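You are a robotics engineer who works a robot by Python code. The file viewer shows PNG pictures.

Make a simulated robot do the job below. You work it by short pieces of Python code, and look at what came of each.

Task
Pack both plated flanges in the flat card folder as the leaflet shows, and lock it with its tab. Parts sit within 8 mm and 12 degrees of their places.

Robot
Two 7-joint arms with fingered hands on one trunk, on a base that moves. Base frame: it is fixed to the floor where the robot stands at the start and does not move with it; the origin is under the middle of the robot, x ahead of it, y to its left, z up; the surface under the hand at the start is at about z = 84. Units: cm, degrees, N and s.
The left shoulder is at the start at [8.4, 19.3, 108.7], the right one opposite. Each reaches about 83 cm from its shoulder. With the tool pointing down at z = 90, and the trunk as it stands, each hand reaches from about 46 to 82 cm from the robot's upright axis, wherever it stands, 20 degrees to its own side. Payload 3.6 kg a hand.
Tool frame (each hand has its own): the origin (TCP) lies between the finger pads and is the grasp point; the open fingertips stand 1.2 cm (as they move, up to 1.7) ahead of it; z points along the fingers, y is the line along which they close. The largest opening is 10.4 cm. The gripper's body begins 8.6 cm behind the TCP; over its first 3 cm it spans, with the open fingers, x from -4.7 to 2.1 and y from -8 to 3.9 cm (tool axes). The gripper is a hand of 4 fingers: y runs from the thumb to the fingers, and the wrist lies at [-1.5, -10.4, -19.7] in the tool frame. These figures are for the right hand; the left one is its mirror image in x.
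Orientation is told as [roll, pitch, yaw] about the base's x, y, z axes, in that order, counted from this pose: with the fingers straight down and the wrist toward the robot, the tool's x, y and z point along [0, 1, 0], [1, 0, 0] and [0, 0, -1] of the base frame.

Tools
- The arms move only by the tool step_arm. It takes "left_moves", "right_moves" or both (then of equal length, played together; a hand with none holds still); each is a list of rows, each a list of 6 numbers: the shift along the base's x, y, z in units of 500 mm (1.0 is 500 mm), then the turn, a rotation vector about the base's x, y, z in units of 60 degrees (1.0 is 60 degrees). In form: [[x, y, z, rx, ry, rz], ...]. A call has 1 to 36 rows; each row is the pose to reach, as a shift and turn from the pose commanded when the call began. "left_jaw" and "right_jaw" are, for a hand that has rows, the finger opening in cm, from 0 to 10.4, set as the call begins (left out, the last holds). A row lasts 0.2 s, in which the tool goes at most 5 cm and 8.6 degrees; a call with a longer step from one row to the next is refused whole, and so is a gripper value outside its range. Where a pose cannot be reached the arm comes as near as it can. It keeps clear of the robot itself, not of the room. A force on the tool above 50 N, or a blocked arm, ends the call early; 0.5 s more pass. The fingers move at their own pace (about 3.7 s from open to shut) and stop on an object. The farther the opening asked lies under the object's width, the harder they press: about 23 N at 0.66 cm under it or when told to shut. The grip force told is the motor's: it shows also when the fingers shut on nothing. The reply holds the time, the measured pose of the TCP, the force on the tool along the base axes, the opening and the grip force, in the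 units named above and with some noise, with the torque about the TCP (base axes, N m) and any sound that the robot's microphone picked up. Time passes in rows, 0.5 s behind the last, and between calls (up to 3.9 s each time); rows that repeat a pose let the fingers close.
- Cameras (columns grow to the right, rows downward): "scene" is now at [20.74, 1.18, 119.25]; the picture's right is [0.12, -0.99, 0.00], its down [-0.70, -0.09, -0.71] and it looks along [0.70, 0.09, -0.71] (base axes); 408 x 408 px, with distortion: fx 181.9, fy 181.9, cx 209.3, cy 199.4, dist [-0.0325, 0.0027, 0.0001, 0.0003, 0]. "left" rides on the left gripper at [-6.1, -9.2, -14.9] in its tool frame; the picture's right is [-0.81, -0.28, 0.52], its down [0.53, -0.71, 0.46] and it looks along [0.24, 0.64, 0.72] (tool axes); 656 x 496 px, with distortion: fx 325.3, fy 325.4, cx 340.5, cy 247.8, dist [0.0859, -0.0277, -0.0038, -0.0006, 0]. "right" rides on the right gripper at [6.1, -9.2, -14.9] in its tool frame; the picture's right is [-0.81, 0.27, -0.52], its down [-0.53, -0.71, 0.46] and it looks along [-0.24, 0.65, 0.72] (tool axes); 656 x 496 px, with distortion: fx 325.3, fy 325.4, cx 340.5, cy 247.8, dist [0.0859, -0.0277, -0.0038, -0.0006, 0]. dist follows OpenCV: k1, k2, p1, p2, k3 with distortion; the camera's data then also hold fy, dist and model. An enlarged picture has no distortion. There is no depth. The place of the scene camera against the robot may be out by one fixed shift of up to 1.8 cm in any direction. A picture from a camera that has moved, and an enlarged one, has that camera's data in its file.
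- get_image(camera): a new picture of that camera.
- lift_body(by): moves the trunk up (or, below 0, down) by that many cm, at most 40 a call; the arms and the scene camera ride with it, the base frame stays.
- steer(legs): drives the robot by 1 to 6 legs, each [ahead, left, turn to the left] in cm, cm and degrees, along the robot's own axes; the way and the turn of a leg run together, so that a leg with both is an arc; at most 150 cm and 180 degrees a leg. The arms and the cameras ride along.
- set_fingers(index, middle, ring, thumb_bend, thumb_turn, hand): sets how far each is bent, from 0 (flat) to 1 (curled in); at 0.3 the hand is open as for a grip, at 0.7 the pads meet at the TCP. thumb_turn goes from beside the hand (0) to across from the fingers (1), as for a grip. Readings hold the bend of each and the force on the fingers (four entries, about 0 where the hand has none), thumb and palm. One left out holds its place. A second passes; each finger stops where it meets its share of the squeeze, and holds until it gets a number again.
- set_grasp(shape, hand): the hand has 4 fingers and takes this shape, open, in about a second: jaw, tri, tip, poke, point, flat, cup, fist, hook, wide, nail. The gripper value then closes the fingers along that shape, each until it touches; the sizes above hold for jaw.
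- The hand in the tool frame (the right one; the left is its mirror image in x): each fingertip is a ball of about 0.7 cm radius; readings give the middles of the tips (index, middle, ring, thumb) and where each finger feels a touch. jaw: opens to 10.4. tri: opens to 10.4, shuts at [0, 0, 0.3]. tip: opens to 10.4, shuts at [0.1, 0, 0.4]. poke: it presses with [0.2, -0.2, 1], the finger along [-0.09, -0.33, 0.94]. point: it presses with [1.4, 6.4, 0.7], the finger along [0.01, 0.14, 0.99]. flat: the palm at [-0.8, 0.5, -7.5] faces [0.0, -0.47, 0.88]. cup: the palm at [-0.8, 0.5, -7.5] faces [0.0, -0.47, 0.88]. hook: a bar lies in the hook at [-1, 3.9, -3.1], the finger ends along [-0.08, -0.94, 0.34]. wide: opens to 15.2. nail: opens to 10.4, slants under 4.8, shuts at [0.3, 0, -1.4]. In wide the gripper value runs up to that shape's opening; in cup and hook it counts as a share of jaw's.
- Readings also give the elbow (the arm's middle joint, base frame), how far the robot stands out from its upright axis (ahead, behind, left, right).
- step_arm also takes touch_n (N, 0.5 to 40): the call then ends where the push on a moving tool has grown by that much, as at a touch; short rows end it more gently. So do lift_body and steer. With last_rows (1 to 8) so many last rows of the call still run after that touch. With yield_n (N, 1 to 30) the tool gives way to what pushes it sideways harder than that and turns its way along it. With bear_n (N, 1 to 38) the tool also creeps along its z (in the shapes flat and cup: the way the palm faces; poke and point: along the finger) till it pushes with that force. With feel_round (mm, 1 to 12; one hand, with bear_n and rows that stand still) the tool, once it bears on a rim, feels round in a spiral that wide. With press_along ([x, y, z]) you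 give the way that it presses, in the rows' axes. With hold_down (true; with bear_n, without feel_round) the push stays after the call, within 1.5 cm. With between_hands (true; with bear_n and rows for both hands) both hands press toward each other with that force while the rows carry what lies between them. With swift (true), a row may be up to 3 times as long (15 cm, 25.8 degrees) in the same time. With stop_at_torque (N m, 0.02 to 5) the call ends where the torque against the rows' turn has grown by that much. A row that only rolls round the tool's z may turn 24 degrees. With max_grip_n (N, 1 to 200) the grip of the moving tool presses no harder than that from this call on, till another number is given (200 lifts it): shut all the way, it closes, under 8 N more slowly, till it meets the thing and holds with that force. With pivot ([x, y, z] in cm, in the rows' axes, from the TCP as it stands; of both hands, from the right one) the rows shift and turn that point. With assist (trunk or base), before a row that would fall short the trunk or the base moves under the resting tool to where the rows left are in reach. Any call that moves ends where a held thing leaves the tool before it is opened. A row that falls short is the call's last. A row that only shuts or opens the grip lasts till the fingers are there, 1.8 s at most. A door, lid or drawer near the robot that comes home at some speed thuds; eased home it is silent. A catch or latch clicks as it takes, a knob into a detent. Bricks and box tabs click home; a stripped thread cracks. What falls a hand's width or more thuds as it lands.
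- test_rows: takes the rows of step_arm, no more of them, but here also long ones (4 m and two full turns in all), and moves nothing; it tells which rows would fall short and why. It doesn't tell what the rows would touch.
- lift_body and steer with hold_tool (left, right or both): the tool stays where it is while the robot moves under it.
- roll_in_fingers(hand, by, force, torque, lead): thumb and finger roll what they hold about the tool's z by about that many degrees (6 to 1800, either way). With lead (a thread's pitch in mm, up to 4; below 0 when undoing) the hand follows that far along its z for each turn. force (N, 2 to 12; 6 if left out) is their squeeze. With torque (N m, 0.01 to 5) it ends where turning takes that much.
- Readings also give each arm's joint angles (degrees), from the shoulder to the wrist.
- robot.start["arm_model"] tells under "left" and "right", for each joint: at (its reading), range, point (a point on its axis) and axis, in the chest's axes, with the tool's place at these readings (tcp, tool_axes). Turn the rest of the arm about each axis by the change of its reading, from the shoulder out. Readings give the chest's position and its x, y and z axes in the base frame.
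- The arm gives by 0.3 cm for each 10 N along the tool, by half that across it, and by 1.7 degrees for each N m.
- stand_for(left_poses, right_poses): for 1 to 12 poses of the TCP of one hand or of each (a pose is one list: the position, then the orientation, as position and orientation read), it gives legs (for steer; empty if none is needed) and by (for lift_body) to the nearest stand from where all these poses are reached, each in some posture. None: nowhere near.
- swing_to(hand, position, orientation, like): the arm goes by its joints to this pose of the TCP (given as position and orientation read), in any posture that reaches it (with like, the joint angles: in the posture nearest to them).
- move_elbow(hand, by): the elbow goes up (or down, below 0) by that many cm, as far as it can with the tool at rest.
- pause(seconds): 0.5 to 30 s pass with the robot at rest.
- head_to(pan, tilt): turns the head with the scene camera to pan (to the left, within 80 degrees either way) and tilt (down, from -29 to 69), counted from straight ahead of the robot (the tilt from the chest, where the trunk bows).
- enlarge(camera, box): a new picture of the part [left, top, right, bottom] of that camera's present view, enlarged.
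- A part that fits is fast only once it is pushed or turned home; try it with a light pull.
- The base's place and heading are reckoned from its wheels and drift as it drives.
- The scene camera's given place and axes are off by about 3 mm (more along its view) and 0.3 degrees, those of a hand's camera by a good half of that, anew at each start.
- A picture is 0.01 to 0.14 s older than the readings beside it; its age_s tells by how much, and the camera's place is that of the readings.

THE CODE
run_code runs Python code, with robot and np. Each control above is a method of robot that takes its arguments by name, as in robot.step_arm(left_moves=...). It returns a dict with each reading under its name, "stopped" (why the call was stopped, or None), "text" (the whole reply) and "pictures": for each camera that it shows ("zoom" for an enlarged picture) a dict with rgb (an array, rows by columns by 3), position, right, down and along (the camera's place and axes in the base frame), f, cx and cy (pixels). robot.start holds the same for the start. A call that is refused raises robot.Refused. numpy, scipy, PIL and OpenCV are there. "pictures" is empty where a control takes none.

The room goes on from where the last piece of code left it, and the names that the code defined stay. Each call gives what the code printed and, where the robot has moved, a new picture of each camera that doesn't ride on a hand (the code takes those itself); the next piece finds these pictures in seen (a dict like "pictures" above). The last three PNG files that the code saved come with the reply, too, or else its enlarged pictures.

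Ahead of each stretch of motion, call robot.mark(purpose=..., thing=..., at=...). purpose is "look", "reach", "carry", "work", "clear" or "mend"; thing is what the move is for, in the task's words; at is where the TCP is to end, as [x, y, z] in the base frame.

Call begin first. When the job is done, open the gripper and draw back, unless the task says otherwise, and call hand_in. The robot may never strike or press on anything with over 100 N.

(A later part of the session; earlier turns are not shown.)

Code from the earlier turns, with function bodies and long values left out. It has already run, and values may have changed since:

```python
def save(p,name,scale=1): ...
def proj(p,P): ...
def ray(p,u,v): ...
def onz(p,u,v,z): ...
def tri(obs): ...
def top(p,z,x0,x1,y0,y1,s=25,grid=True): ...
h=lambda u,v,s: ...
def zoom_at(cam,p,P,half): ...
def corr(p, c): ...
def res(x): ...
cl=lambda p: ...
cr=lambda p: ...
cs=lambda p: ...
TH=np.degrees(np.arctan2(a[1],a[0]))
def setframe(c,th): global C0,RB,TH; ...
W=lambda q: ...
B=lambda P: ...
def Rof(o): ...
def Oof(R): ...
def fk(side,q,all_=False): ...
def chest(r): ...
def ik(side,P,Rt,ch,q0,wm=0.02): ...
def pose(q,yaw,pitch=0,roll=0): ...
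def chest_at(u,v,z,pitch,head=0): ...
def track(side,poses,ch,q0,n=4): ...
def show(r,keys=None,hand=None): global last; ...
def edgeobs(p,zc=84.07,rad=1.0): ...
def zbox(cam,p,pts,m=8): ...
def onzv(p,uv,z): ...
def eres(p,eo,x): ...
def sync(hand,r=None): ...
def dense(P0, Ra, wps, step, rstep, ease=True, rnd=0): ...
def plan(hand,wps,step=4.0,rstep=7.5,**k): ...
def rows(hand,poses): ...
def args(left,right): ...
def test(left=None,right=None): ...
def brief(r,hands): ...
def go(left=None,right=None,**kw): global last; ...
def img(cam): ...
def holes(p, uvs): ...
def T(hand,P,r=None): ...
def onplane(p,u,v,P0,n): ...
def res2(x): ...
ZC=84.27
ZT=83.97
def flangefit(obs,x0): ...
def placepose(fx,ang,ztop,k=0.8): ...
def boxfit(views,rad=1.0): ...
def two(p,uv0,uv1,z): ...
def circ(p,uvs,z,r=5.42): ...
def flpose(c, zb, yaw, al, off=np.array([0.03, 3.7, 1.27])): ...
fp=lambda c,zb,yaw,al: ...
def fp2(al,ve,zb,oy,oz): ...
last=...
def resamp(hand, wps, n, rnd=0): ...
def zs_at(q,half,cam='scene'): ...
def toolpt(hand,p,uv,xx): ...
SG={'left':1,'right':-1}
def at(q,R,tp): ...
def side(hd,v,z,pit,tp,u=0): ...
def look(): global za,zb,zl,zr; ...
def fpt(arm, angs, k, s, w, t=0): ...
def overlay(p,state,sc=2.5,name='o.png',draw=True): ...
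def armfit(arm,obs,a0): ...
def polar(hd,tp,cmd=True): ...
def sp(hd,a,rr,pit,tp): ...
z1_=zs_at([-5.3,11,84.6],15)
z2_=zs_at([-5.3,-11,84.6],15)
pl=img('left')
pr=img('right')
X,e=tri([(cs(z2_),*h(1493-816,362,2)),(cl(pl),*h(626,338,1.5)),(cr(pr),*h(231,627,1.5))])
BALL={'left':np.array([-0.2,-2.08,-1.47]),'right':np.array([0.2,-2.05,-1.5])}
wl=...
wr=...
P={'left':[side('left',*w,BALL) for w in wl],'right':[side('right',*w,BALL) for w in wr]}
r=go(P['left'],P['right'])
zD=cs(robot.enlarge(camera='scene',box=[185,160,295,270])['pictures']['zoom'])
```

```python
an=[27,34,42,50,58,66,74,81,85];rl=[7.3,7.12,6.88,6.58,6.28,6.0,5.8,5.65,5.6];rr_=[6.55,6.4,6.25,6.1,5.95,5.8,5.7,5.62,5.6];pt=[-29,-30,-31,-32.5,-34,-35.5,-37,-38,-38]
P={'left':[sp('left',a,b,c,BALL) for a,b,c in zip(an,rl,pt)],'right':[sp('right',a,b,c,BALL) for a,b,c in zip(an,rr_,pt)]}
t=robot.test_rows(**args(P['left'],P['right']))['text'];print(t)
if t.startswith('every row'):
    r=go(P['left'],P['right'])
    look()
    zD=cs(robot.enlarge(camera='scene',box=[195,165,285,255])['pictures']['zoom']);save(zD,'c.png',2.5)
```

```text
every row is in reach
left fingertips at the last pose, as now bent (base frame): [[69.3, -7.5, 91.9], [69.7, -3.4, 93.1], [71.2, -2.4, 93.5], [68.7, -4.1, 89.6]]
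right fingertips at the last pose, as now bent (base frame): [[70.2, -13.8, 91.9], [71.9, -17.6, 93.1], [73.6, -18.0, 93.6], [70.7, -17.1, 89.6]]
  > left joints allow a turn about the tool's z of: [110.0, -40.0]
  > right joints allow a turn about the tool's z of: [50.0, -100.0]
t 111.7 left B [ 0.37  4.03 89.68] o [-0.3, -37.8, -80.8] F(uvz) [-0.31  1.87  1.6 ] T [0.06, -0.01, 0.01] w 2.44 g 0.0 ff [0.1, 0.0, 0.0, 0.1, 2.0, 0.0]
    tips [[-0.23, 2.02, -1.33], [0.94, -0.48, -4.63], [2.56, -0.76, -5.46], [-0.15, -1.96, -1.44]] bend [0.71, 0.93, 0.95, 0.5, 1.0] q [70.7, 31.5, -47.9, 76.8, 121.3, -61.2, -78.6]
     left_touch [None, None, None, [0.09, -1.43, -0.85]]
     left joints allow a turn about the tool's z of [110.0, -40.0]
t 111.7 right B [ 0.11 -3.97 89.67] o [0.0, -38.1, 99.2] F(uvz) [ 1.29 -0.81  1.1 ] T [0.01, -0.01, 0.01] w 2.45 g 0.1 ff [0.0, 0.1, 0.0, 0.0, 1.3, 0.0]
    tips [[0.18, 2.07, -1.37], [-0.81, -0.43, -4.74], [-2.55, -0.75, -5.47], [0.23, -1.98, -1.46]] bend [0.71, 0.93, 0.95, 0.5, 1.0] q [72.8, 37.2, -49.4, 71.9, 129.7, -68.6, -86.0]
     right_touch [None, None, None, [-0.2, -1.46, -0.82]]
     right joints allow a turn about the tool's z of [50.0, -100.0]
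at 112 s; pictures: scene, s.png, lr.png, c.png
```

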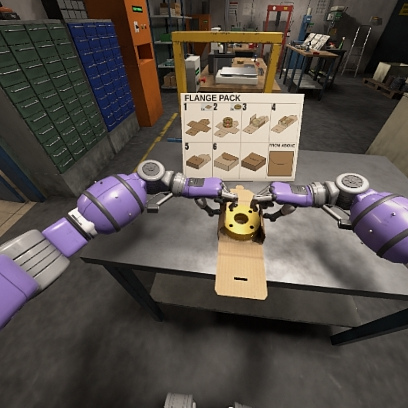

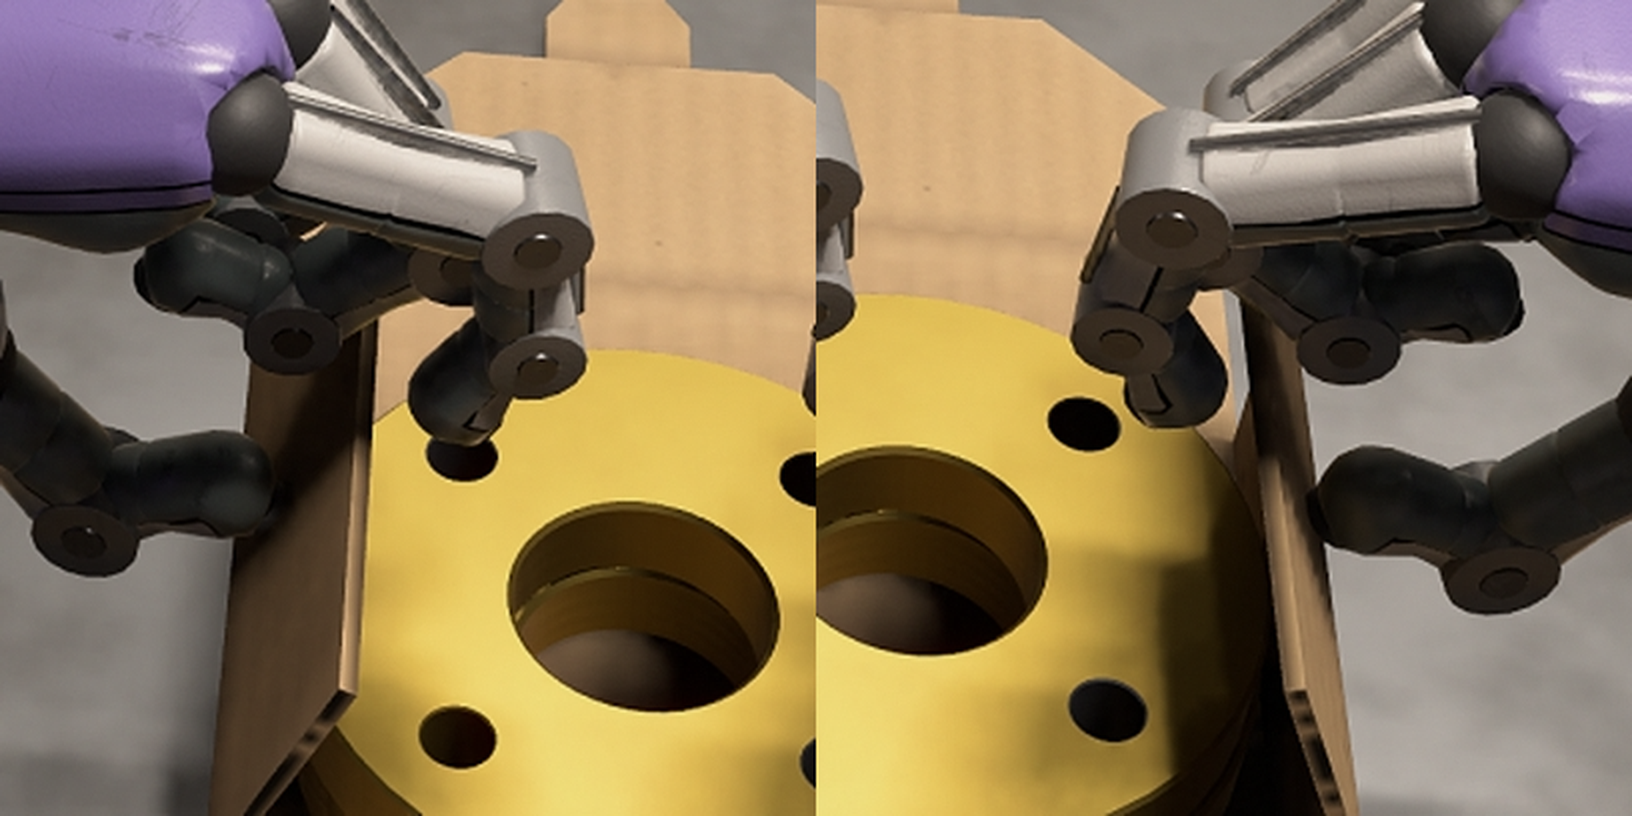

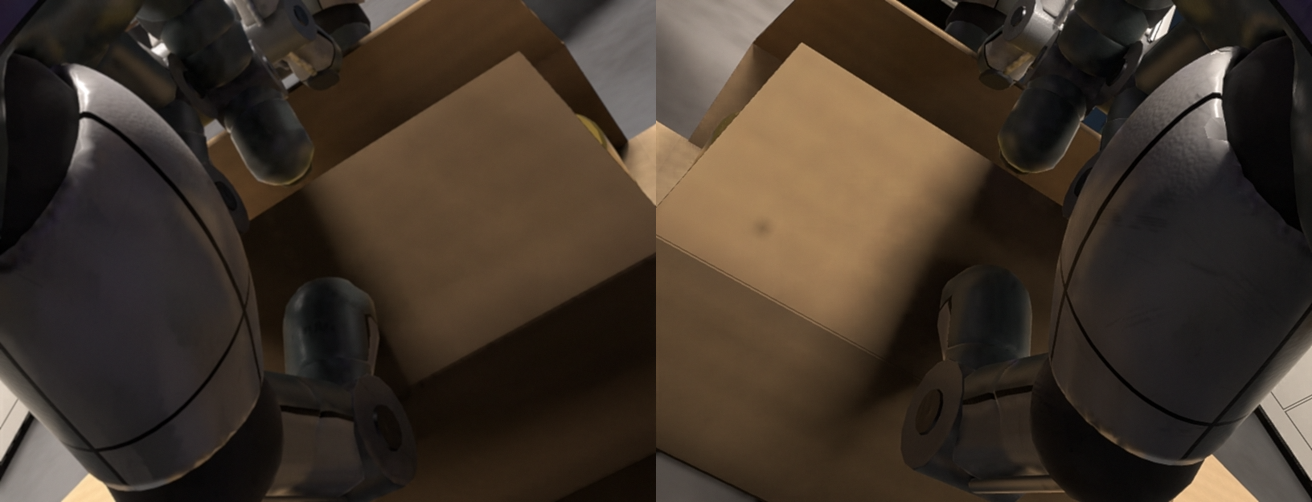

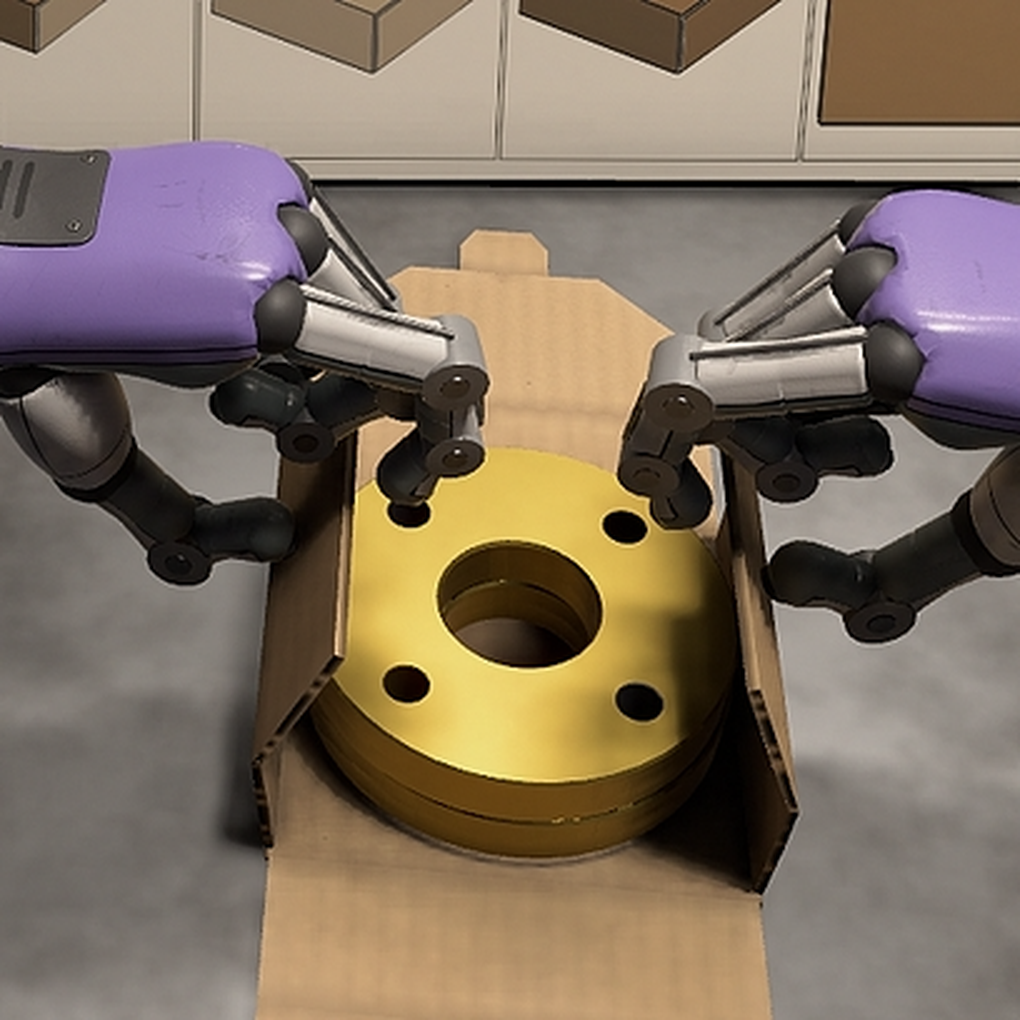

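```python
armfit('L',[(zD,(1,4.01,-5.11,0),h(338,657,2.5)),(zD,(0,3.6,-5.74,0),h(257,762,2.5))],[85,28]);armfit('R',[(zD,(1,4.01,-5.11,0),h(753,686,2.5)),(zD,(0,3.6,-5.74,0),h(795,812,2.5))],[85,28])
robot.mark(purpose='work',thing='left side flap of the folder',at=W([0,1.6,87.8]).tolist())
wl=[(6.1,89.85,-36),(5.47,89.95,-32),(4.95,89.75,-27),(4.45,89.4,-22),(4.1,89.0,-18),(3.95,88.7,-15),(3.9,88.52,-14)]
wr=[(7.0,89.7,-38),(7.7,89.55,-38),(8.4,89.3,-38),(9.0,89.0,-38),(9.4,88.75,-38),(9.7,88.55,-38),(9.8,88.5,-38)]
P={'left':[side('left',*w,BALL) for w in wl],'right':[side('right',*w,BALL) for w in wr]}
t=robot.test_rows(**args(P['left'],P['right']))['text'];print(t)
if t.startswith('every row'):
    r=go(P['left'],P['right'])
    look()
    zD=cs(robot.enlarge(camera='scene',box=[195,165,285,255])['pictures']['zoom']);save(zD,'c.png',2.5)
```

```text
L [83.89 31.11] 1.17519986885452
R [88.68 24.87] 1.247560690784212
every row is in reach
left fingertips at the last pose, as now bent (base frame): [[69.8, -10.7, 89.1], [70.4, -7.4, 91.9], [71.9, -6.7, 92.6], [69.1, -6.8, 88.4]]
right fingertips at the last pose, as now bent (base frame): [[70.7, -17.1, 90.7], [72.4, -20.8, 91.9], [74.1, -21.3, 92.4], [71.2, -20.3, 88.4]]
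  > left joints allow a turn about the tool's z of: [120.0, -210.0]
  > right joints allow a turn about the tool's z of: [50.0, -90.0]
t 113.9 left B [ 0.31  1.87 87.7 ] o [0.2, -13.7, -80.9] F(uvz) [-0.87  4.7   7.8 ] T [0.16, 0.03, 0.01] w 2.54 g 0.1 ff [0.0, 0.0, 0.0, 0.0, 8.3, 0.0]
    tips [[-0.23, 2.02, -1.33], [0.94, -0.48, -4.63], [2.56, -0.76, -5.46], [-0.15, -1.96, -1.44]] bend [0.71, 0.93, 0.95, 0.5, 1.0] q [84.0, 28.8, -63.1, 81.7, 98.8, -59.4, -53.5]
     left_touch [None, None, None, [0.01, -2.16, -0.69]]
     left joints allow a turn about the tool's z of [120.0, -210.0]
t 113.9 right B [ 0.21 -7.39 88.88] o [-0.3, -38.2, 99.2] F(uvz) [-1.86 -1.53  5.6 ] T [0.02, -0.06, -0.04] w 2.45 g 0.1 ff [0.0, 5.6, 0.0, 0.0, 0.1, 0.0]
    tips [[0.18, 2.07, -1.37], [-0.81, -0.43, -4.74], [-2.55, -0.75, -5.47], [0.23, -1.98, -1.46]] bend [0.71, 0.93, 0.95, 0.5, 1.0] q [72.7, 38.9, -49.2, 67.4, 132.2, -72.8, -90.6]
     right_touch [None, [-0.97, 0.62, -2.37], None, None]
     right joints allow a turn about the tool's z of [50.0, -90.0]
at 114 s; pictures: scene, s.png, lr.png, c.png
```

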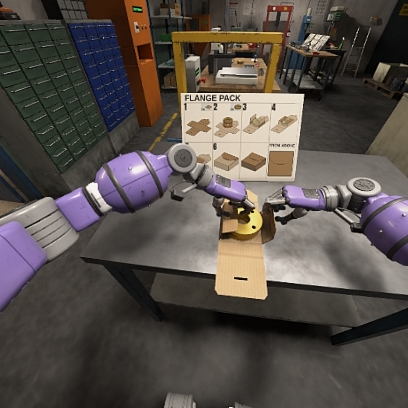

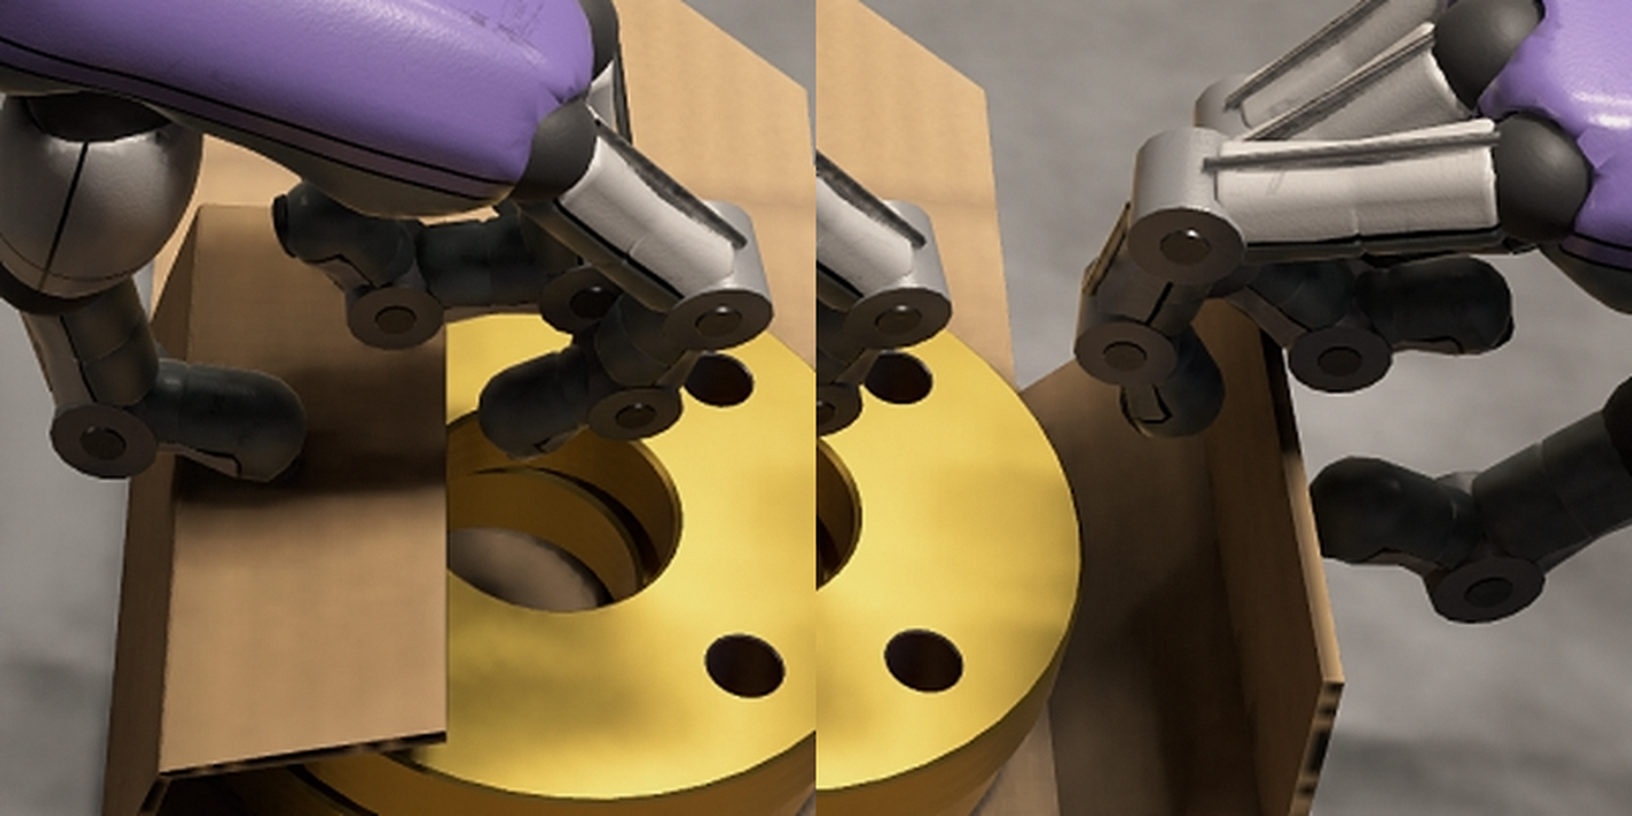

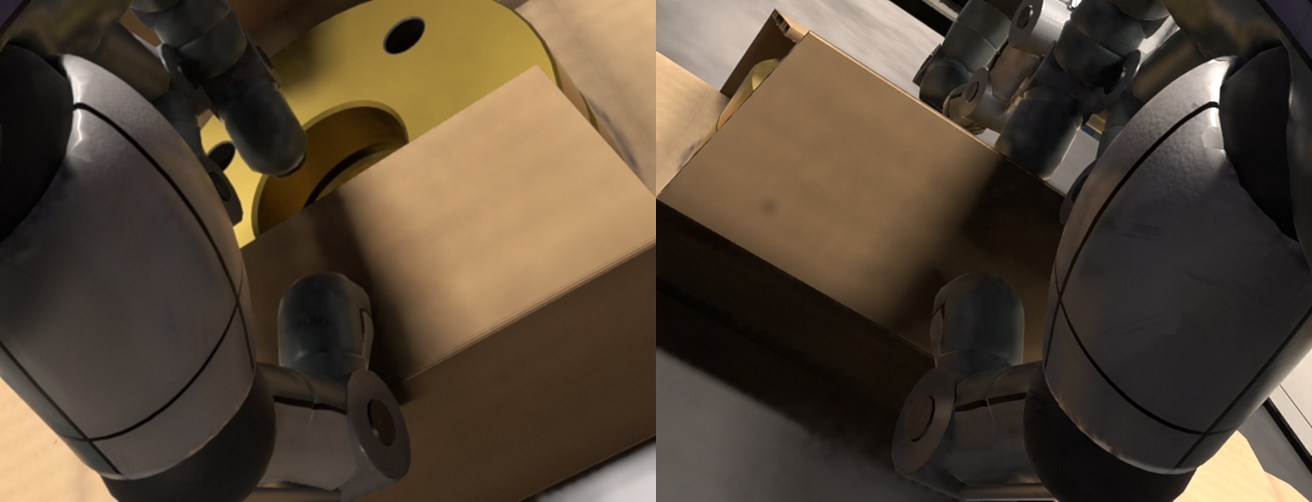

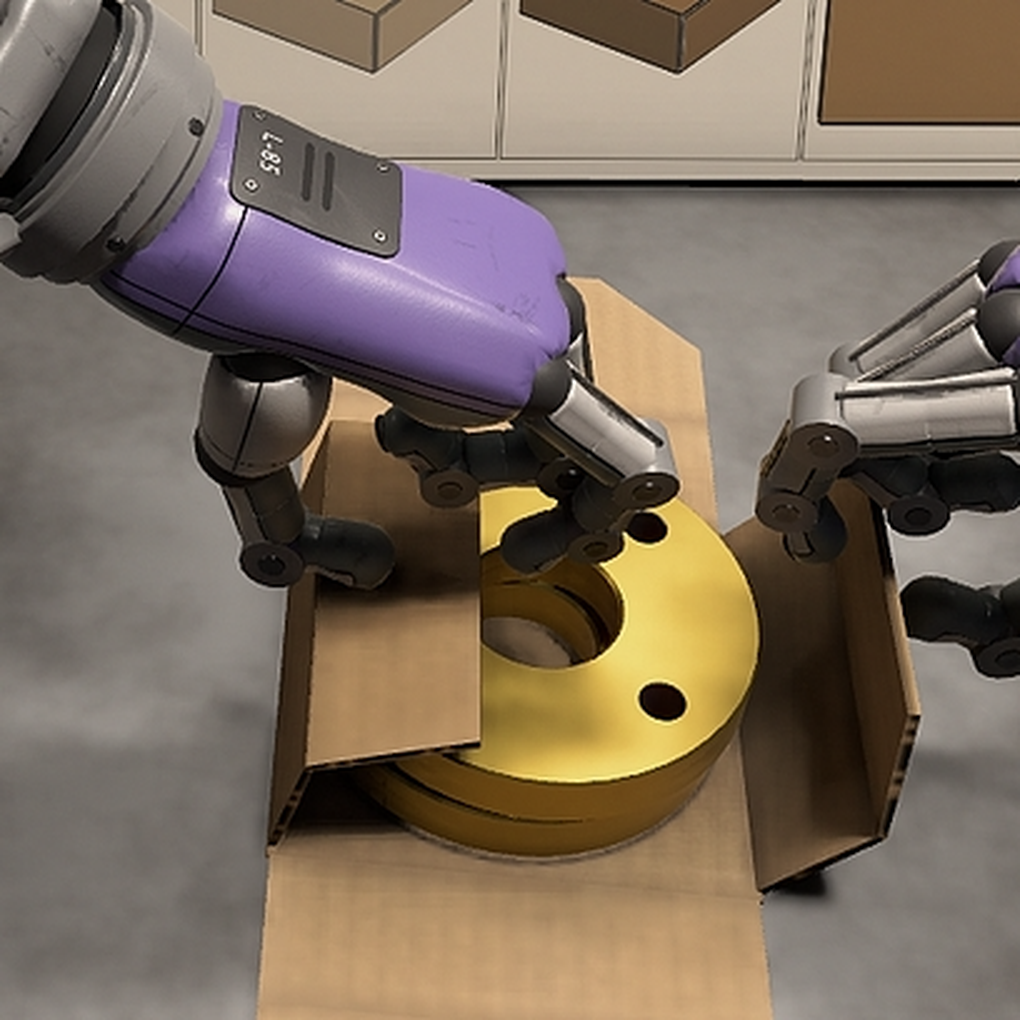

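```python
print(B(two(zD,h(648,527,2.5),h(662,702,2.5),87.47)[0]))
print(circ(zD,[h(*uv,2.5) for uv in [(758,630),(720,720),(640,769),(550,781),(700,550)]],87.47))
print(circ(zD,[h(*uv,2.5) for uv in [(530,857),(440,840),(620,845),(700,795)]],84.37,5.5))
print(B(onz(zD,*h(268,855,2.5),ZC)),B(onz(zD,*h(760,900,2.5),ZC)))
armfit('L',[(zD,(1,4.01,-5.11,0),h(481,746,2.5)),(zD,(0,3.6,-5.74,0),h(308,769,2.5))],[95,88]);armfit('R',[(zD,(1,4.01,-5.11,0),h(914,713,2.5)),(zD,(0,3.6,-5.74,0),h(882,839,2.5))],[45,50])
```

```text
[ 0.1  -0.45 87.47]
(array([-0.08, -0.11]), array([ 0.31,  0.06, -0.08, -0.14, -0.35]))
(array([-0.02, -0.19]), array([-0.04,  0.06, -0.04,  0.05]))
[-6.04  5.97 84.27] [-6.01 -5.98 84.27]
L [103.59  66.92] 0.3055871310072007
R [51.06 41.61] 0.3285546266923802
at 114 s; pictures: none, as the robot has not moved
```

```python
NAIL={'left':np.array([-0.2,-1.5,-0.72]),'right':np.array([0.2,-1.5,-0.72])}
robot.mark(purpose='work',thing='right side flap of the folder',at=W([0,-1.5,87.8]).tolist())
sts=[([54,40],-38),([60,35],-38),([68,31],-38),([77,28],-38),([86,27],-37),([91,37],-34),([94,50],-30),([95.5,63],-25),([96,75],-20),([96,83],-16),([96,87],-14)]
pr_=[at(fpt('R',a,1,2.6,0,-0.15),Rof([0,p,TH+90]),NAIL['right']) for a,p in sts]
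pl_=resamp('left',[side('left',6.5,91.5,-18,BALL),side('left',10,93,-20,BALL,0.7),side('left',13,93.3,-20,BALL,2)],8,rnd=0.5)
print([B(p+R@BALL['right']) for p,R in pr_])
t=robot.test_rows(**args(pl_,pr_))['text'];print(t)
if t.startswith('every row'):
    r=go(pl_,pr_)
    zD=cs(robot.enlarge(camera='scene',box=[195,165,285,255])['pictures']['zoom']);save(zD,'c.png',2.5)
```

```text
[array([-0.  , -9.  , 89.91]), array([-0.  , -8.64, 90.12]), array([-0.  , -8.  , 90.33]), array([-0.  , -7.2 , 90.45]), array([-0.  , -6.28, 90.46]), array([-0.  , -5.35, 90.2 ]), array([ 0.  , -4.6 , 89.76]), array([-0.  , -4.12, 89.27]), array([-0.  , -3.86, 88.8 ]), array([-0.  , -3.77, 88.49]), array([ 0.  , -3.74, 88.34])]
every row is in reach
left fingertips at the last pose, as now bent (base frame): [[70.3, -1.3, 94.3], [70.9, 2.3, 96.7], [72.3, 3.1, 97.3], [69.7, 2.5, 93.1]]
right fingertips at the last pose, as now bent (base frame): [[69.7, -10.4, 89.0], [71.2, -13.4, 91.7], [72.9, -13.6, 92.4], [70.3, -14.3, 88.2]]
  > left joints allow a turn about the tool's z of: [110.0, -210.0]
  > right joints allow a turn about the tool's z of: [210.0, -120.0]
t 116.5 left B [ 2.15 10.69 92.34] o [-0.3, -19.7, -80.9] F(uvz) [-0.59 -0.51  1.  ] T [0.03, 0.0, -0.02] w 2.51 g 0.0 ff [0.0, 0.1, 0.0, 0.1, 0.0, 0.1]
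    tips [[-0.23, 2.02, -1.33], [0.94, -0.48, -4.63], [2.56, -0.76, -5.46], [-0.33, -2.02, -1.47]] bend [0.71, 0.93, 0.95, 0.5, 1.0] q [83.6, 37.9, -54.5, 78.1, 112.1, -68.6, -65.6]
     left joints allow a turn about the tool's z of [110.0, -210.0]
t 116.5 right B [ 0.12 -1.41 87.65] o [-0.4, -13.8, 99.1] F(uvz) [-0.86 -2.19  8.6 ] T [-0.26, 0.0, 0.0] w 2.48 g 0.1 ff [0.0, 0.0, 0.0, 0.0, 8.2, 0.0]
    tips [[0.18, 2.07, -1.37], [-0.81, -0.43, -4.74], [-2.55, -0.75, -5.47], [0.18, -2.02, -1.58]] bend [0.71, 0.93, 0.95, 0.5, 1.0] q [85.4, 36.0, -65.4, 81.0, 108.0, -61.5, -63.1]
     right_touch [None, None, None, [-0.14, -2.93, -0.93]]
     right joints allow a turn about the tool's z of [210.0, -120.0]
at 117 s; pictures: scene, c.png
```

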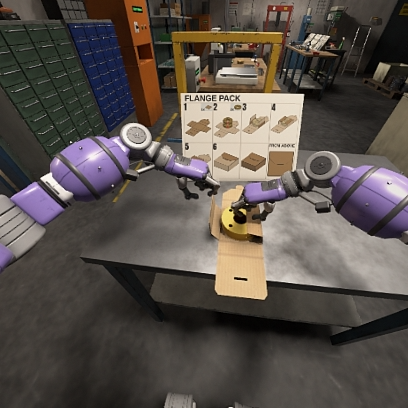

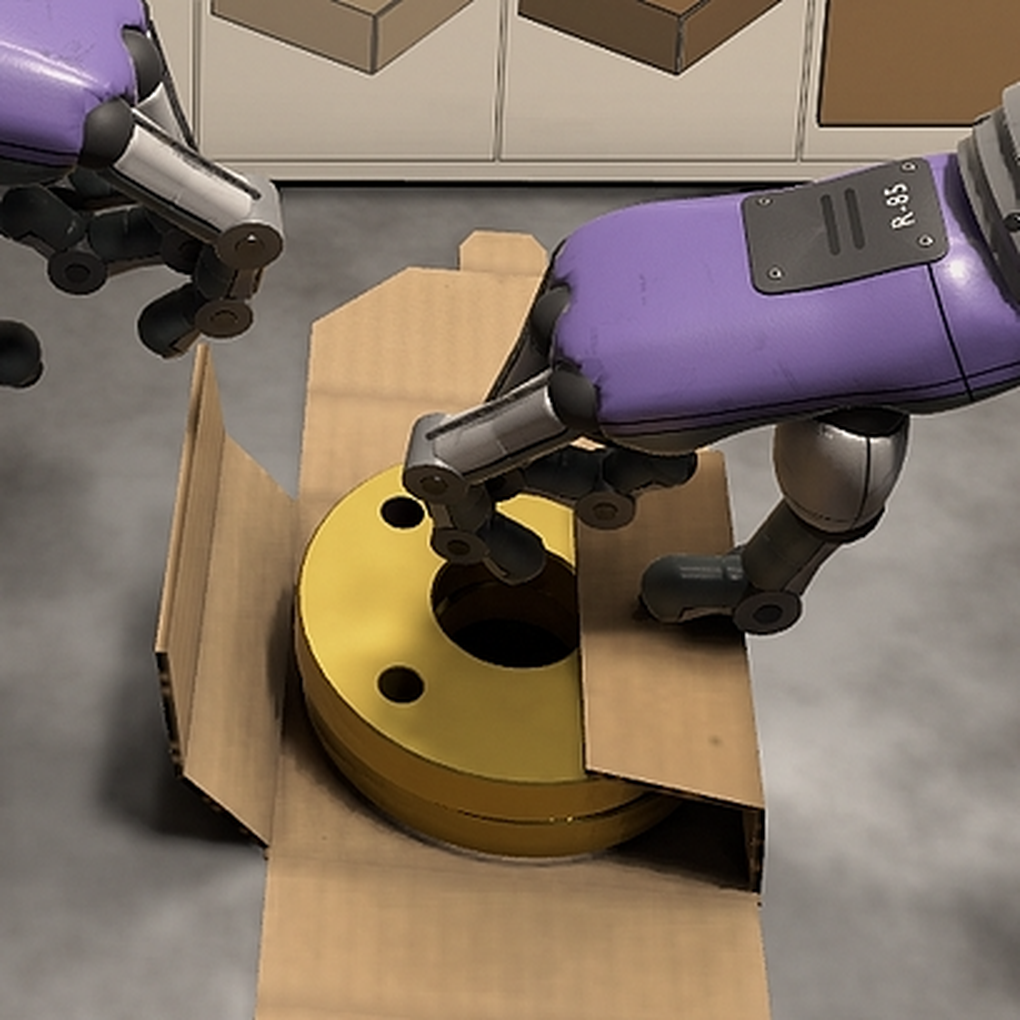

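```python
print(B(two(zD,h(402,685,2.5),h(403,511,2.5),87.47)[0]))
armfit('L',[(zD,(1,4.01,-5.11,0),h(160,651,2.5)),(zD,(1,4.01,5.11,0),h(201,346,2.5)),(zD,(0,3.6,-5.74,0),h(180,774,2.5))],[55,40]);armfit('R',[(zD,(1,4.01,-5.11,0),h(585,772,2.5)),(zD,(0,3.6,-5.74,0),h(758,812,2.5))],[95,85])
ch=chest(last);print(B(ch[0]),B(ch[0]+ch[1]@[2,19.26,0]),B(ch[0]+ch[1]@[2,-19.26,0]),last['stands out'],last['robot x, y, heading'],last['trunk travel left (down, up)'])
print(B(onz(zD,*h(300,186,2.5),ZT)),B(onz(zD,*h(950,184,2.5),ZT)))
```

```text
[ 0.08  0.19 87.47]
L [52.37 29.89] 1.1981506726544922
R [100.72  78.43] 0.4252661425189501
[-47.18   3.87 119.26] [-45.05  23.1  118.36] [-45.74 -15.42 118.35] [60.3, 26.0, 44.3, 43.1] [17.6, -14.56, 7.9] [-41.5, 12.1]
[20.44  6.75 83.97] [ 22.92 -15.2   83.97]
at 117 s; pictures: none, as the robot has not moved
```

```python
robot.mark(purpose='work',thing='side flaps of the folder',at=W([-3,1.6,87.9]).tolist())
sts=[([58,33],-35),([68,35],-35),([78,37],-35),([85,44],-32),([88,56],-27),([89,68],-21),([90,78],-16),([90,85],-12),([90,88],-10)]
arc=[at(fpt('L',a,1,2.8,-3.3,-0.15),Rof([0,p,TH-90]),NAIL['left']) for a,p in sts]
pl_=resamp('left',[side('left',11.6,90.6,-32,BALL,-2.3),side('left',10.0,89.9,-35,BALL,-3.3)],5,rnd=0.5)+arc
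pr_=resamp('right',[side('right',4.0,88.72,-11,BALL,0.3),side('right',4.15,88.75,-10,BALL,3.4)],7,rnd=0.2)
t=robot.test_rows(**args(pl_,pr_))['text'];print(t)
if t.startswith('every row'):
    r=go(pl_,pr_)
    look()
    zD=cs(robot.enlarge(camera='scene',box=[195,165,285,255])['pictures']['zoom']);save(zD,'c.png',2.5)
```

```text
every row is in reach
left fingertips at the last pose, as now bent (base frame): [[66.5, -11.2, 88.9], [67.1, -8.2, 91.9], [68.7, -7.5, 92.6], [65.8, -7.3, 88.4]]
right fingertips at the last pose, as now bent (base frame): [[73.1, -10.3, 89.1], [74.6, -13.0, 92.1], [76.3, -13.2, 92.8], [73.7, -14.2, 88.6]]
  > left joints allow a turn about the tool's z of: [140.0, -190.0]
  > right joints allow a turn about the tool's z of: [230.0, -50.0]
t 119.9 left B [-3.    1.81 87.62] o [0.2, -9.8, -80.9] F(uvz) [-0.14  1.03  5.1 ] T [0.14, 0.01, -0.01] w 2.5 g 0.0 ff [0.0, 0.0, 0.0, 0.0, 4.7, 0.0]
    tips [[-0.23, 2.02, -1.33], [0.94, -0.48, -4.63], [2.56, -0.76, -5.46], [-0.3, -2.15, -1.49]] bend [0.71, 0.93, 0.95, 0.5, 1.0] q [85.3, 32.5, -68.4, 91.4, 94.3, -56.9, -44.2]
     left_touch [None, None, None, [0.17, -2.27, -0.69]]
     left joints allow a turn about the tool's z of [140.0, -190.0]
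t 119.9 right B [ 3.56 -1.65 87.73] o [-0.4, -9.9, 98.9] F(uvz) [-0.37 -0.45  4.5 ] T [-0.07, -0.02, -0.02] w 2.48 g 0.2 ff [0.1, 0.0, 0.1, 0.1, 4.5, 0.0]
    tips [[0.18, 2.07, -1.37], [-0.81, -0.43, -4.74], [-2.55, -0.75, -5.47], [0.16, -1.94, -1.52]] bend [0.71, 0.93, 0.95, 0.5, 1.0] q [89.5, 30.5, -66.1, 70.7, 106.2, -65.8, -64.9]
     right_touch [None, None, None, [-0.06, -2.21, -0.66]]
     right joints allow a turn about the tool's z of [230.0, -50.0]
at 120 s; pictures: scene, s.png, lr.png, c.png
```

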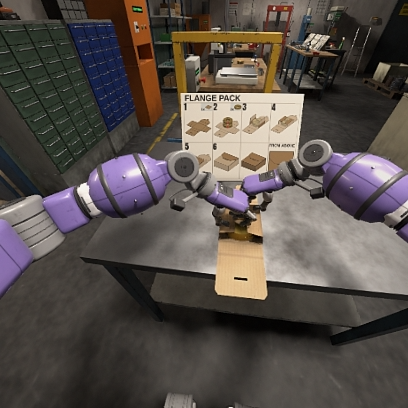

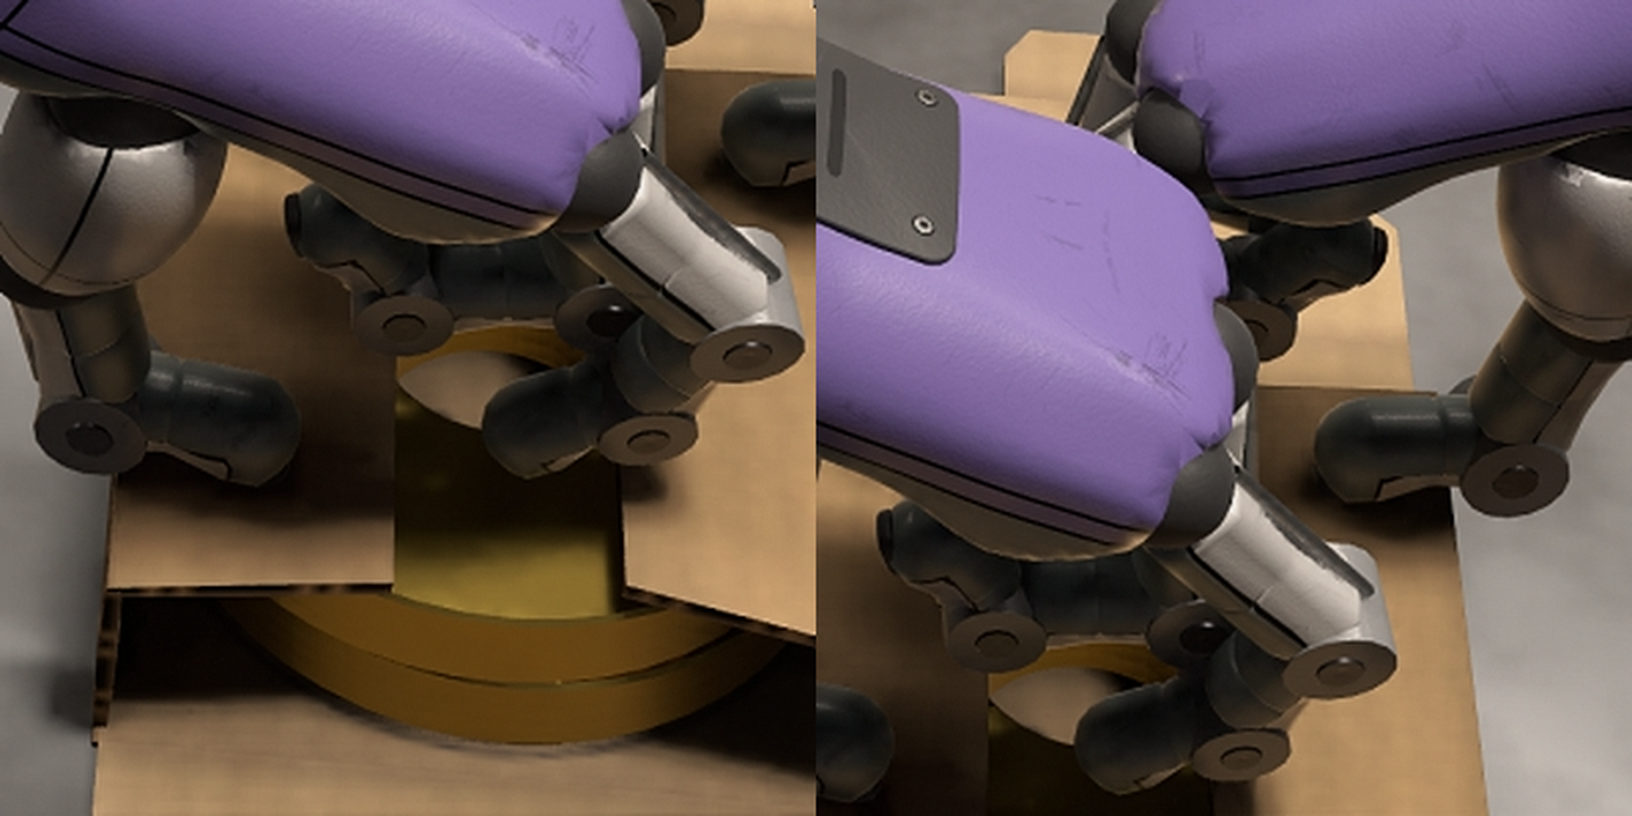

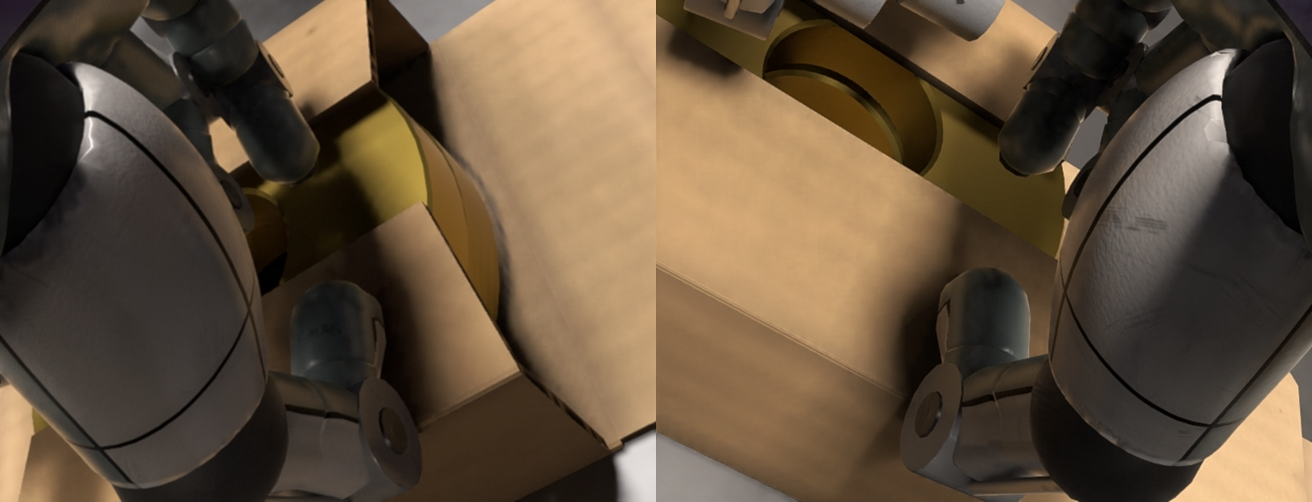

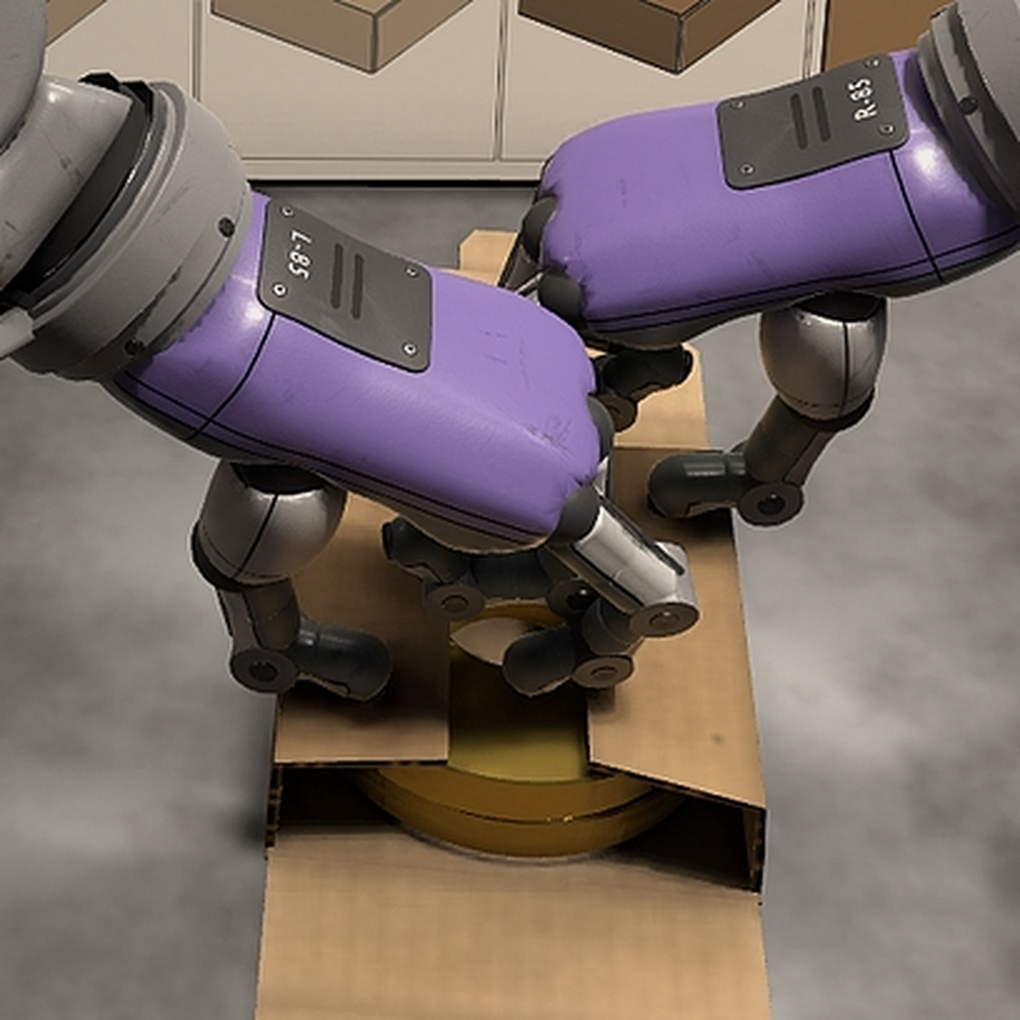

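```python
armfit('L',[(zD,(1,4.01,-5.11,0),h(448,764,2.5)),(zD,(0,3.6,-5.74,0),h(277,765,2.5))],[90,85]);armfit('R',[(zD,(1,4.01,-5.11,0),h(589,764,2.5)),(zD,(0,3.6,-5.74,0),h(761,811,2.5))],[95,85])
robot.mark(purpose='work',thing='side flaps of the folder',at=W([4.4,-0.15,87.3]).tolist())
pr_=resamp('right',[(W([4.1,-0.3,87.7]),Rof([0,-7,TH+90])),(W([4.4,-0.12,87.28]),Rof([0,0,TH+90]))],7)
t=robot.test_rows(**args(None,pr_))['text'];print(t)
if t.startswith('every row'):
    r=go(None,pr_,right_jaw=4.5);brief(r,['left'])
    look()
```

```text
L [92.02 90.98] 0.2474161541776425
R [100.08  74.92] 0.1603380707245492
every row is in reach
right fingertips at the last pose, as now bent (base frame): [[73.5, -8.2, 88.5], [75.0, -10.4, 91.9], [76.6, -10.4, 92.7], [74.2, -12.1, 88.7]]
  > right joints allow a turn about the tool's z of: [100.0, -40.0]
t 121.6 right B [ 4.37 -0.08 87.31] o [-0.1, -0.2, 99.0] F(uvz) [-0.12 -1.4   2.5 ] T [-0.01, -0.01, 0.0] w 4.49 g 0.1 ff [0.0, 0.0, 0.0, 0.0, 2.1, 0.0]
    tips [[0.09, 3.08, -1.48], [-0.81, -0.43, -4.74], [-2.55, -0.75, -5.47], [0.13, -3.06, -1.48]] bend [0.62, 0.93, 0.95, 0.4, 1.0] q [95.6, 25.3, -73.5, 68.1, 100.2, -66.6, -57.5]
     right_touch [None, None, None, [-0.19, -2.32, -0.77]]
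     right joints allow a turn about the tool's z of [100.0, -40.0]
  > right joints allow a turn about the tool's z of: [100.0, -40.0]
t 121.6 left B [-2.97  1.84 87.61] o [0.2, -9.8, -80.9] F(uvz) [0.59 0.51 4.3 ] T [0.09, 0.01, -0.01] w 2.5 g 0.1 ff [0.1, 0.1, 0.0, 0.0, 4.7, 0.1]
    tips [[-0.23, 2.02, -1.33], [0.94, -0.48, -4.63], [2.56, -0.76, -5.46], [-0.18, -2.01, -1.51]] bend [0.71, 0.93, 0.95, 0.5, 1.0] q [85.4, 32.5, -68.4, 91.5, 94.2, -56.9, -44.3]
     left_touch [None, None, None, [0.23, -2.28, -0.77]]
at 122 s; pictures: scene, s.png, lr.png
```

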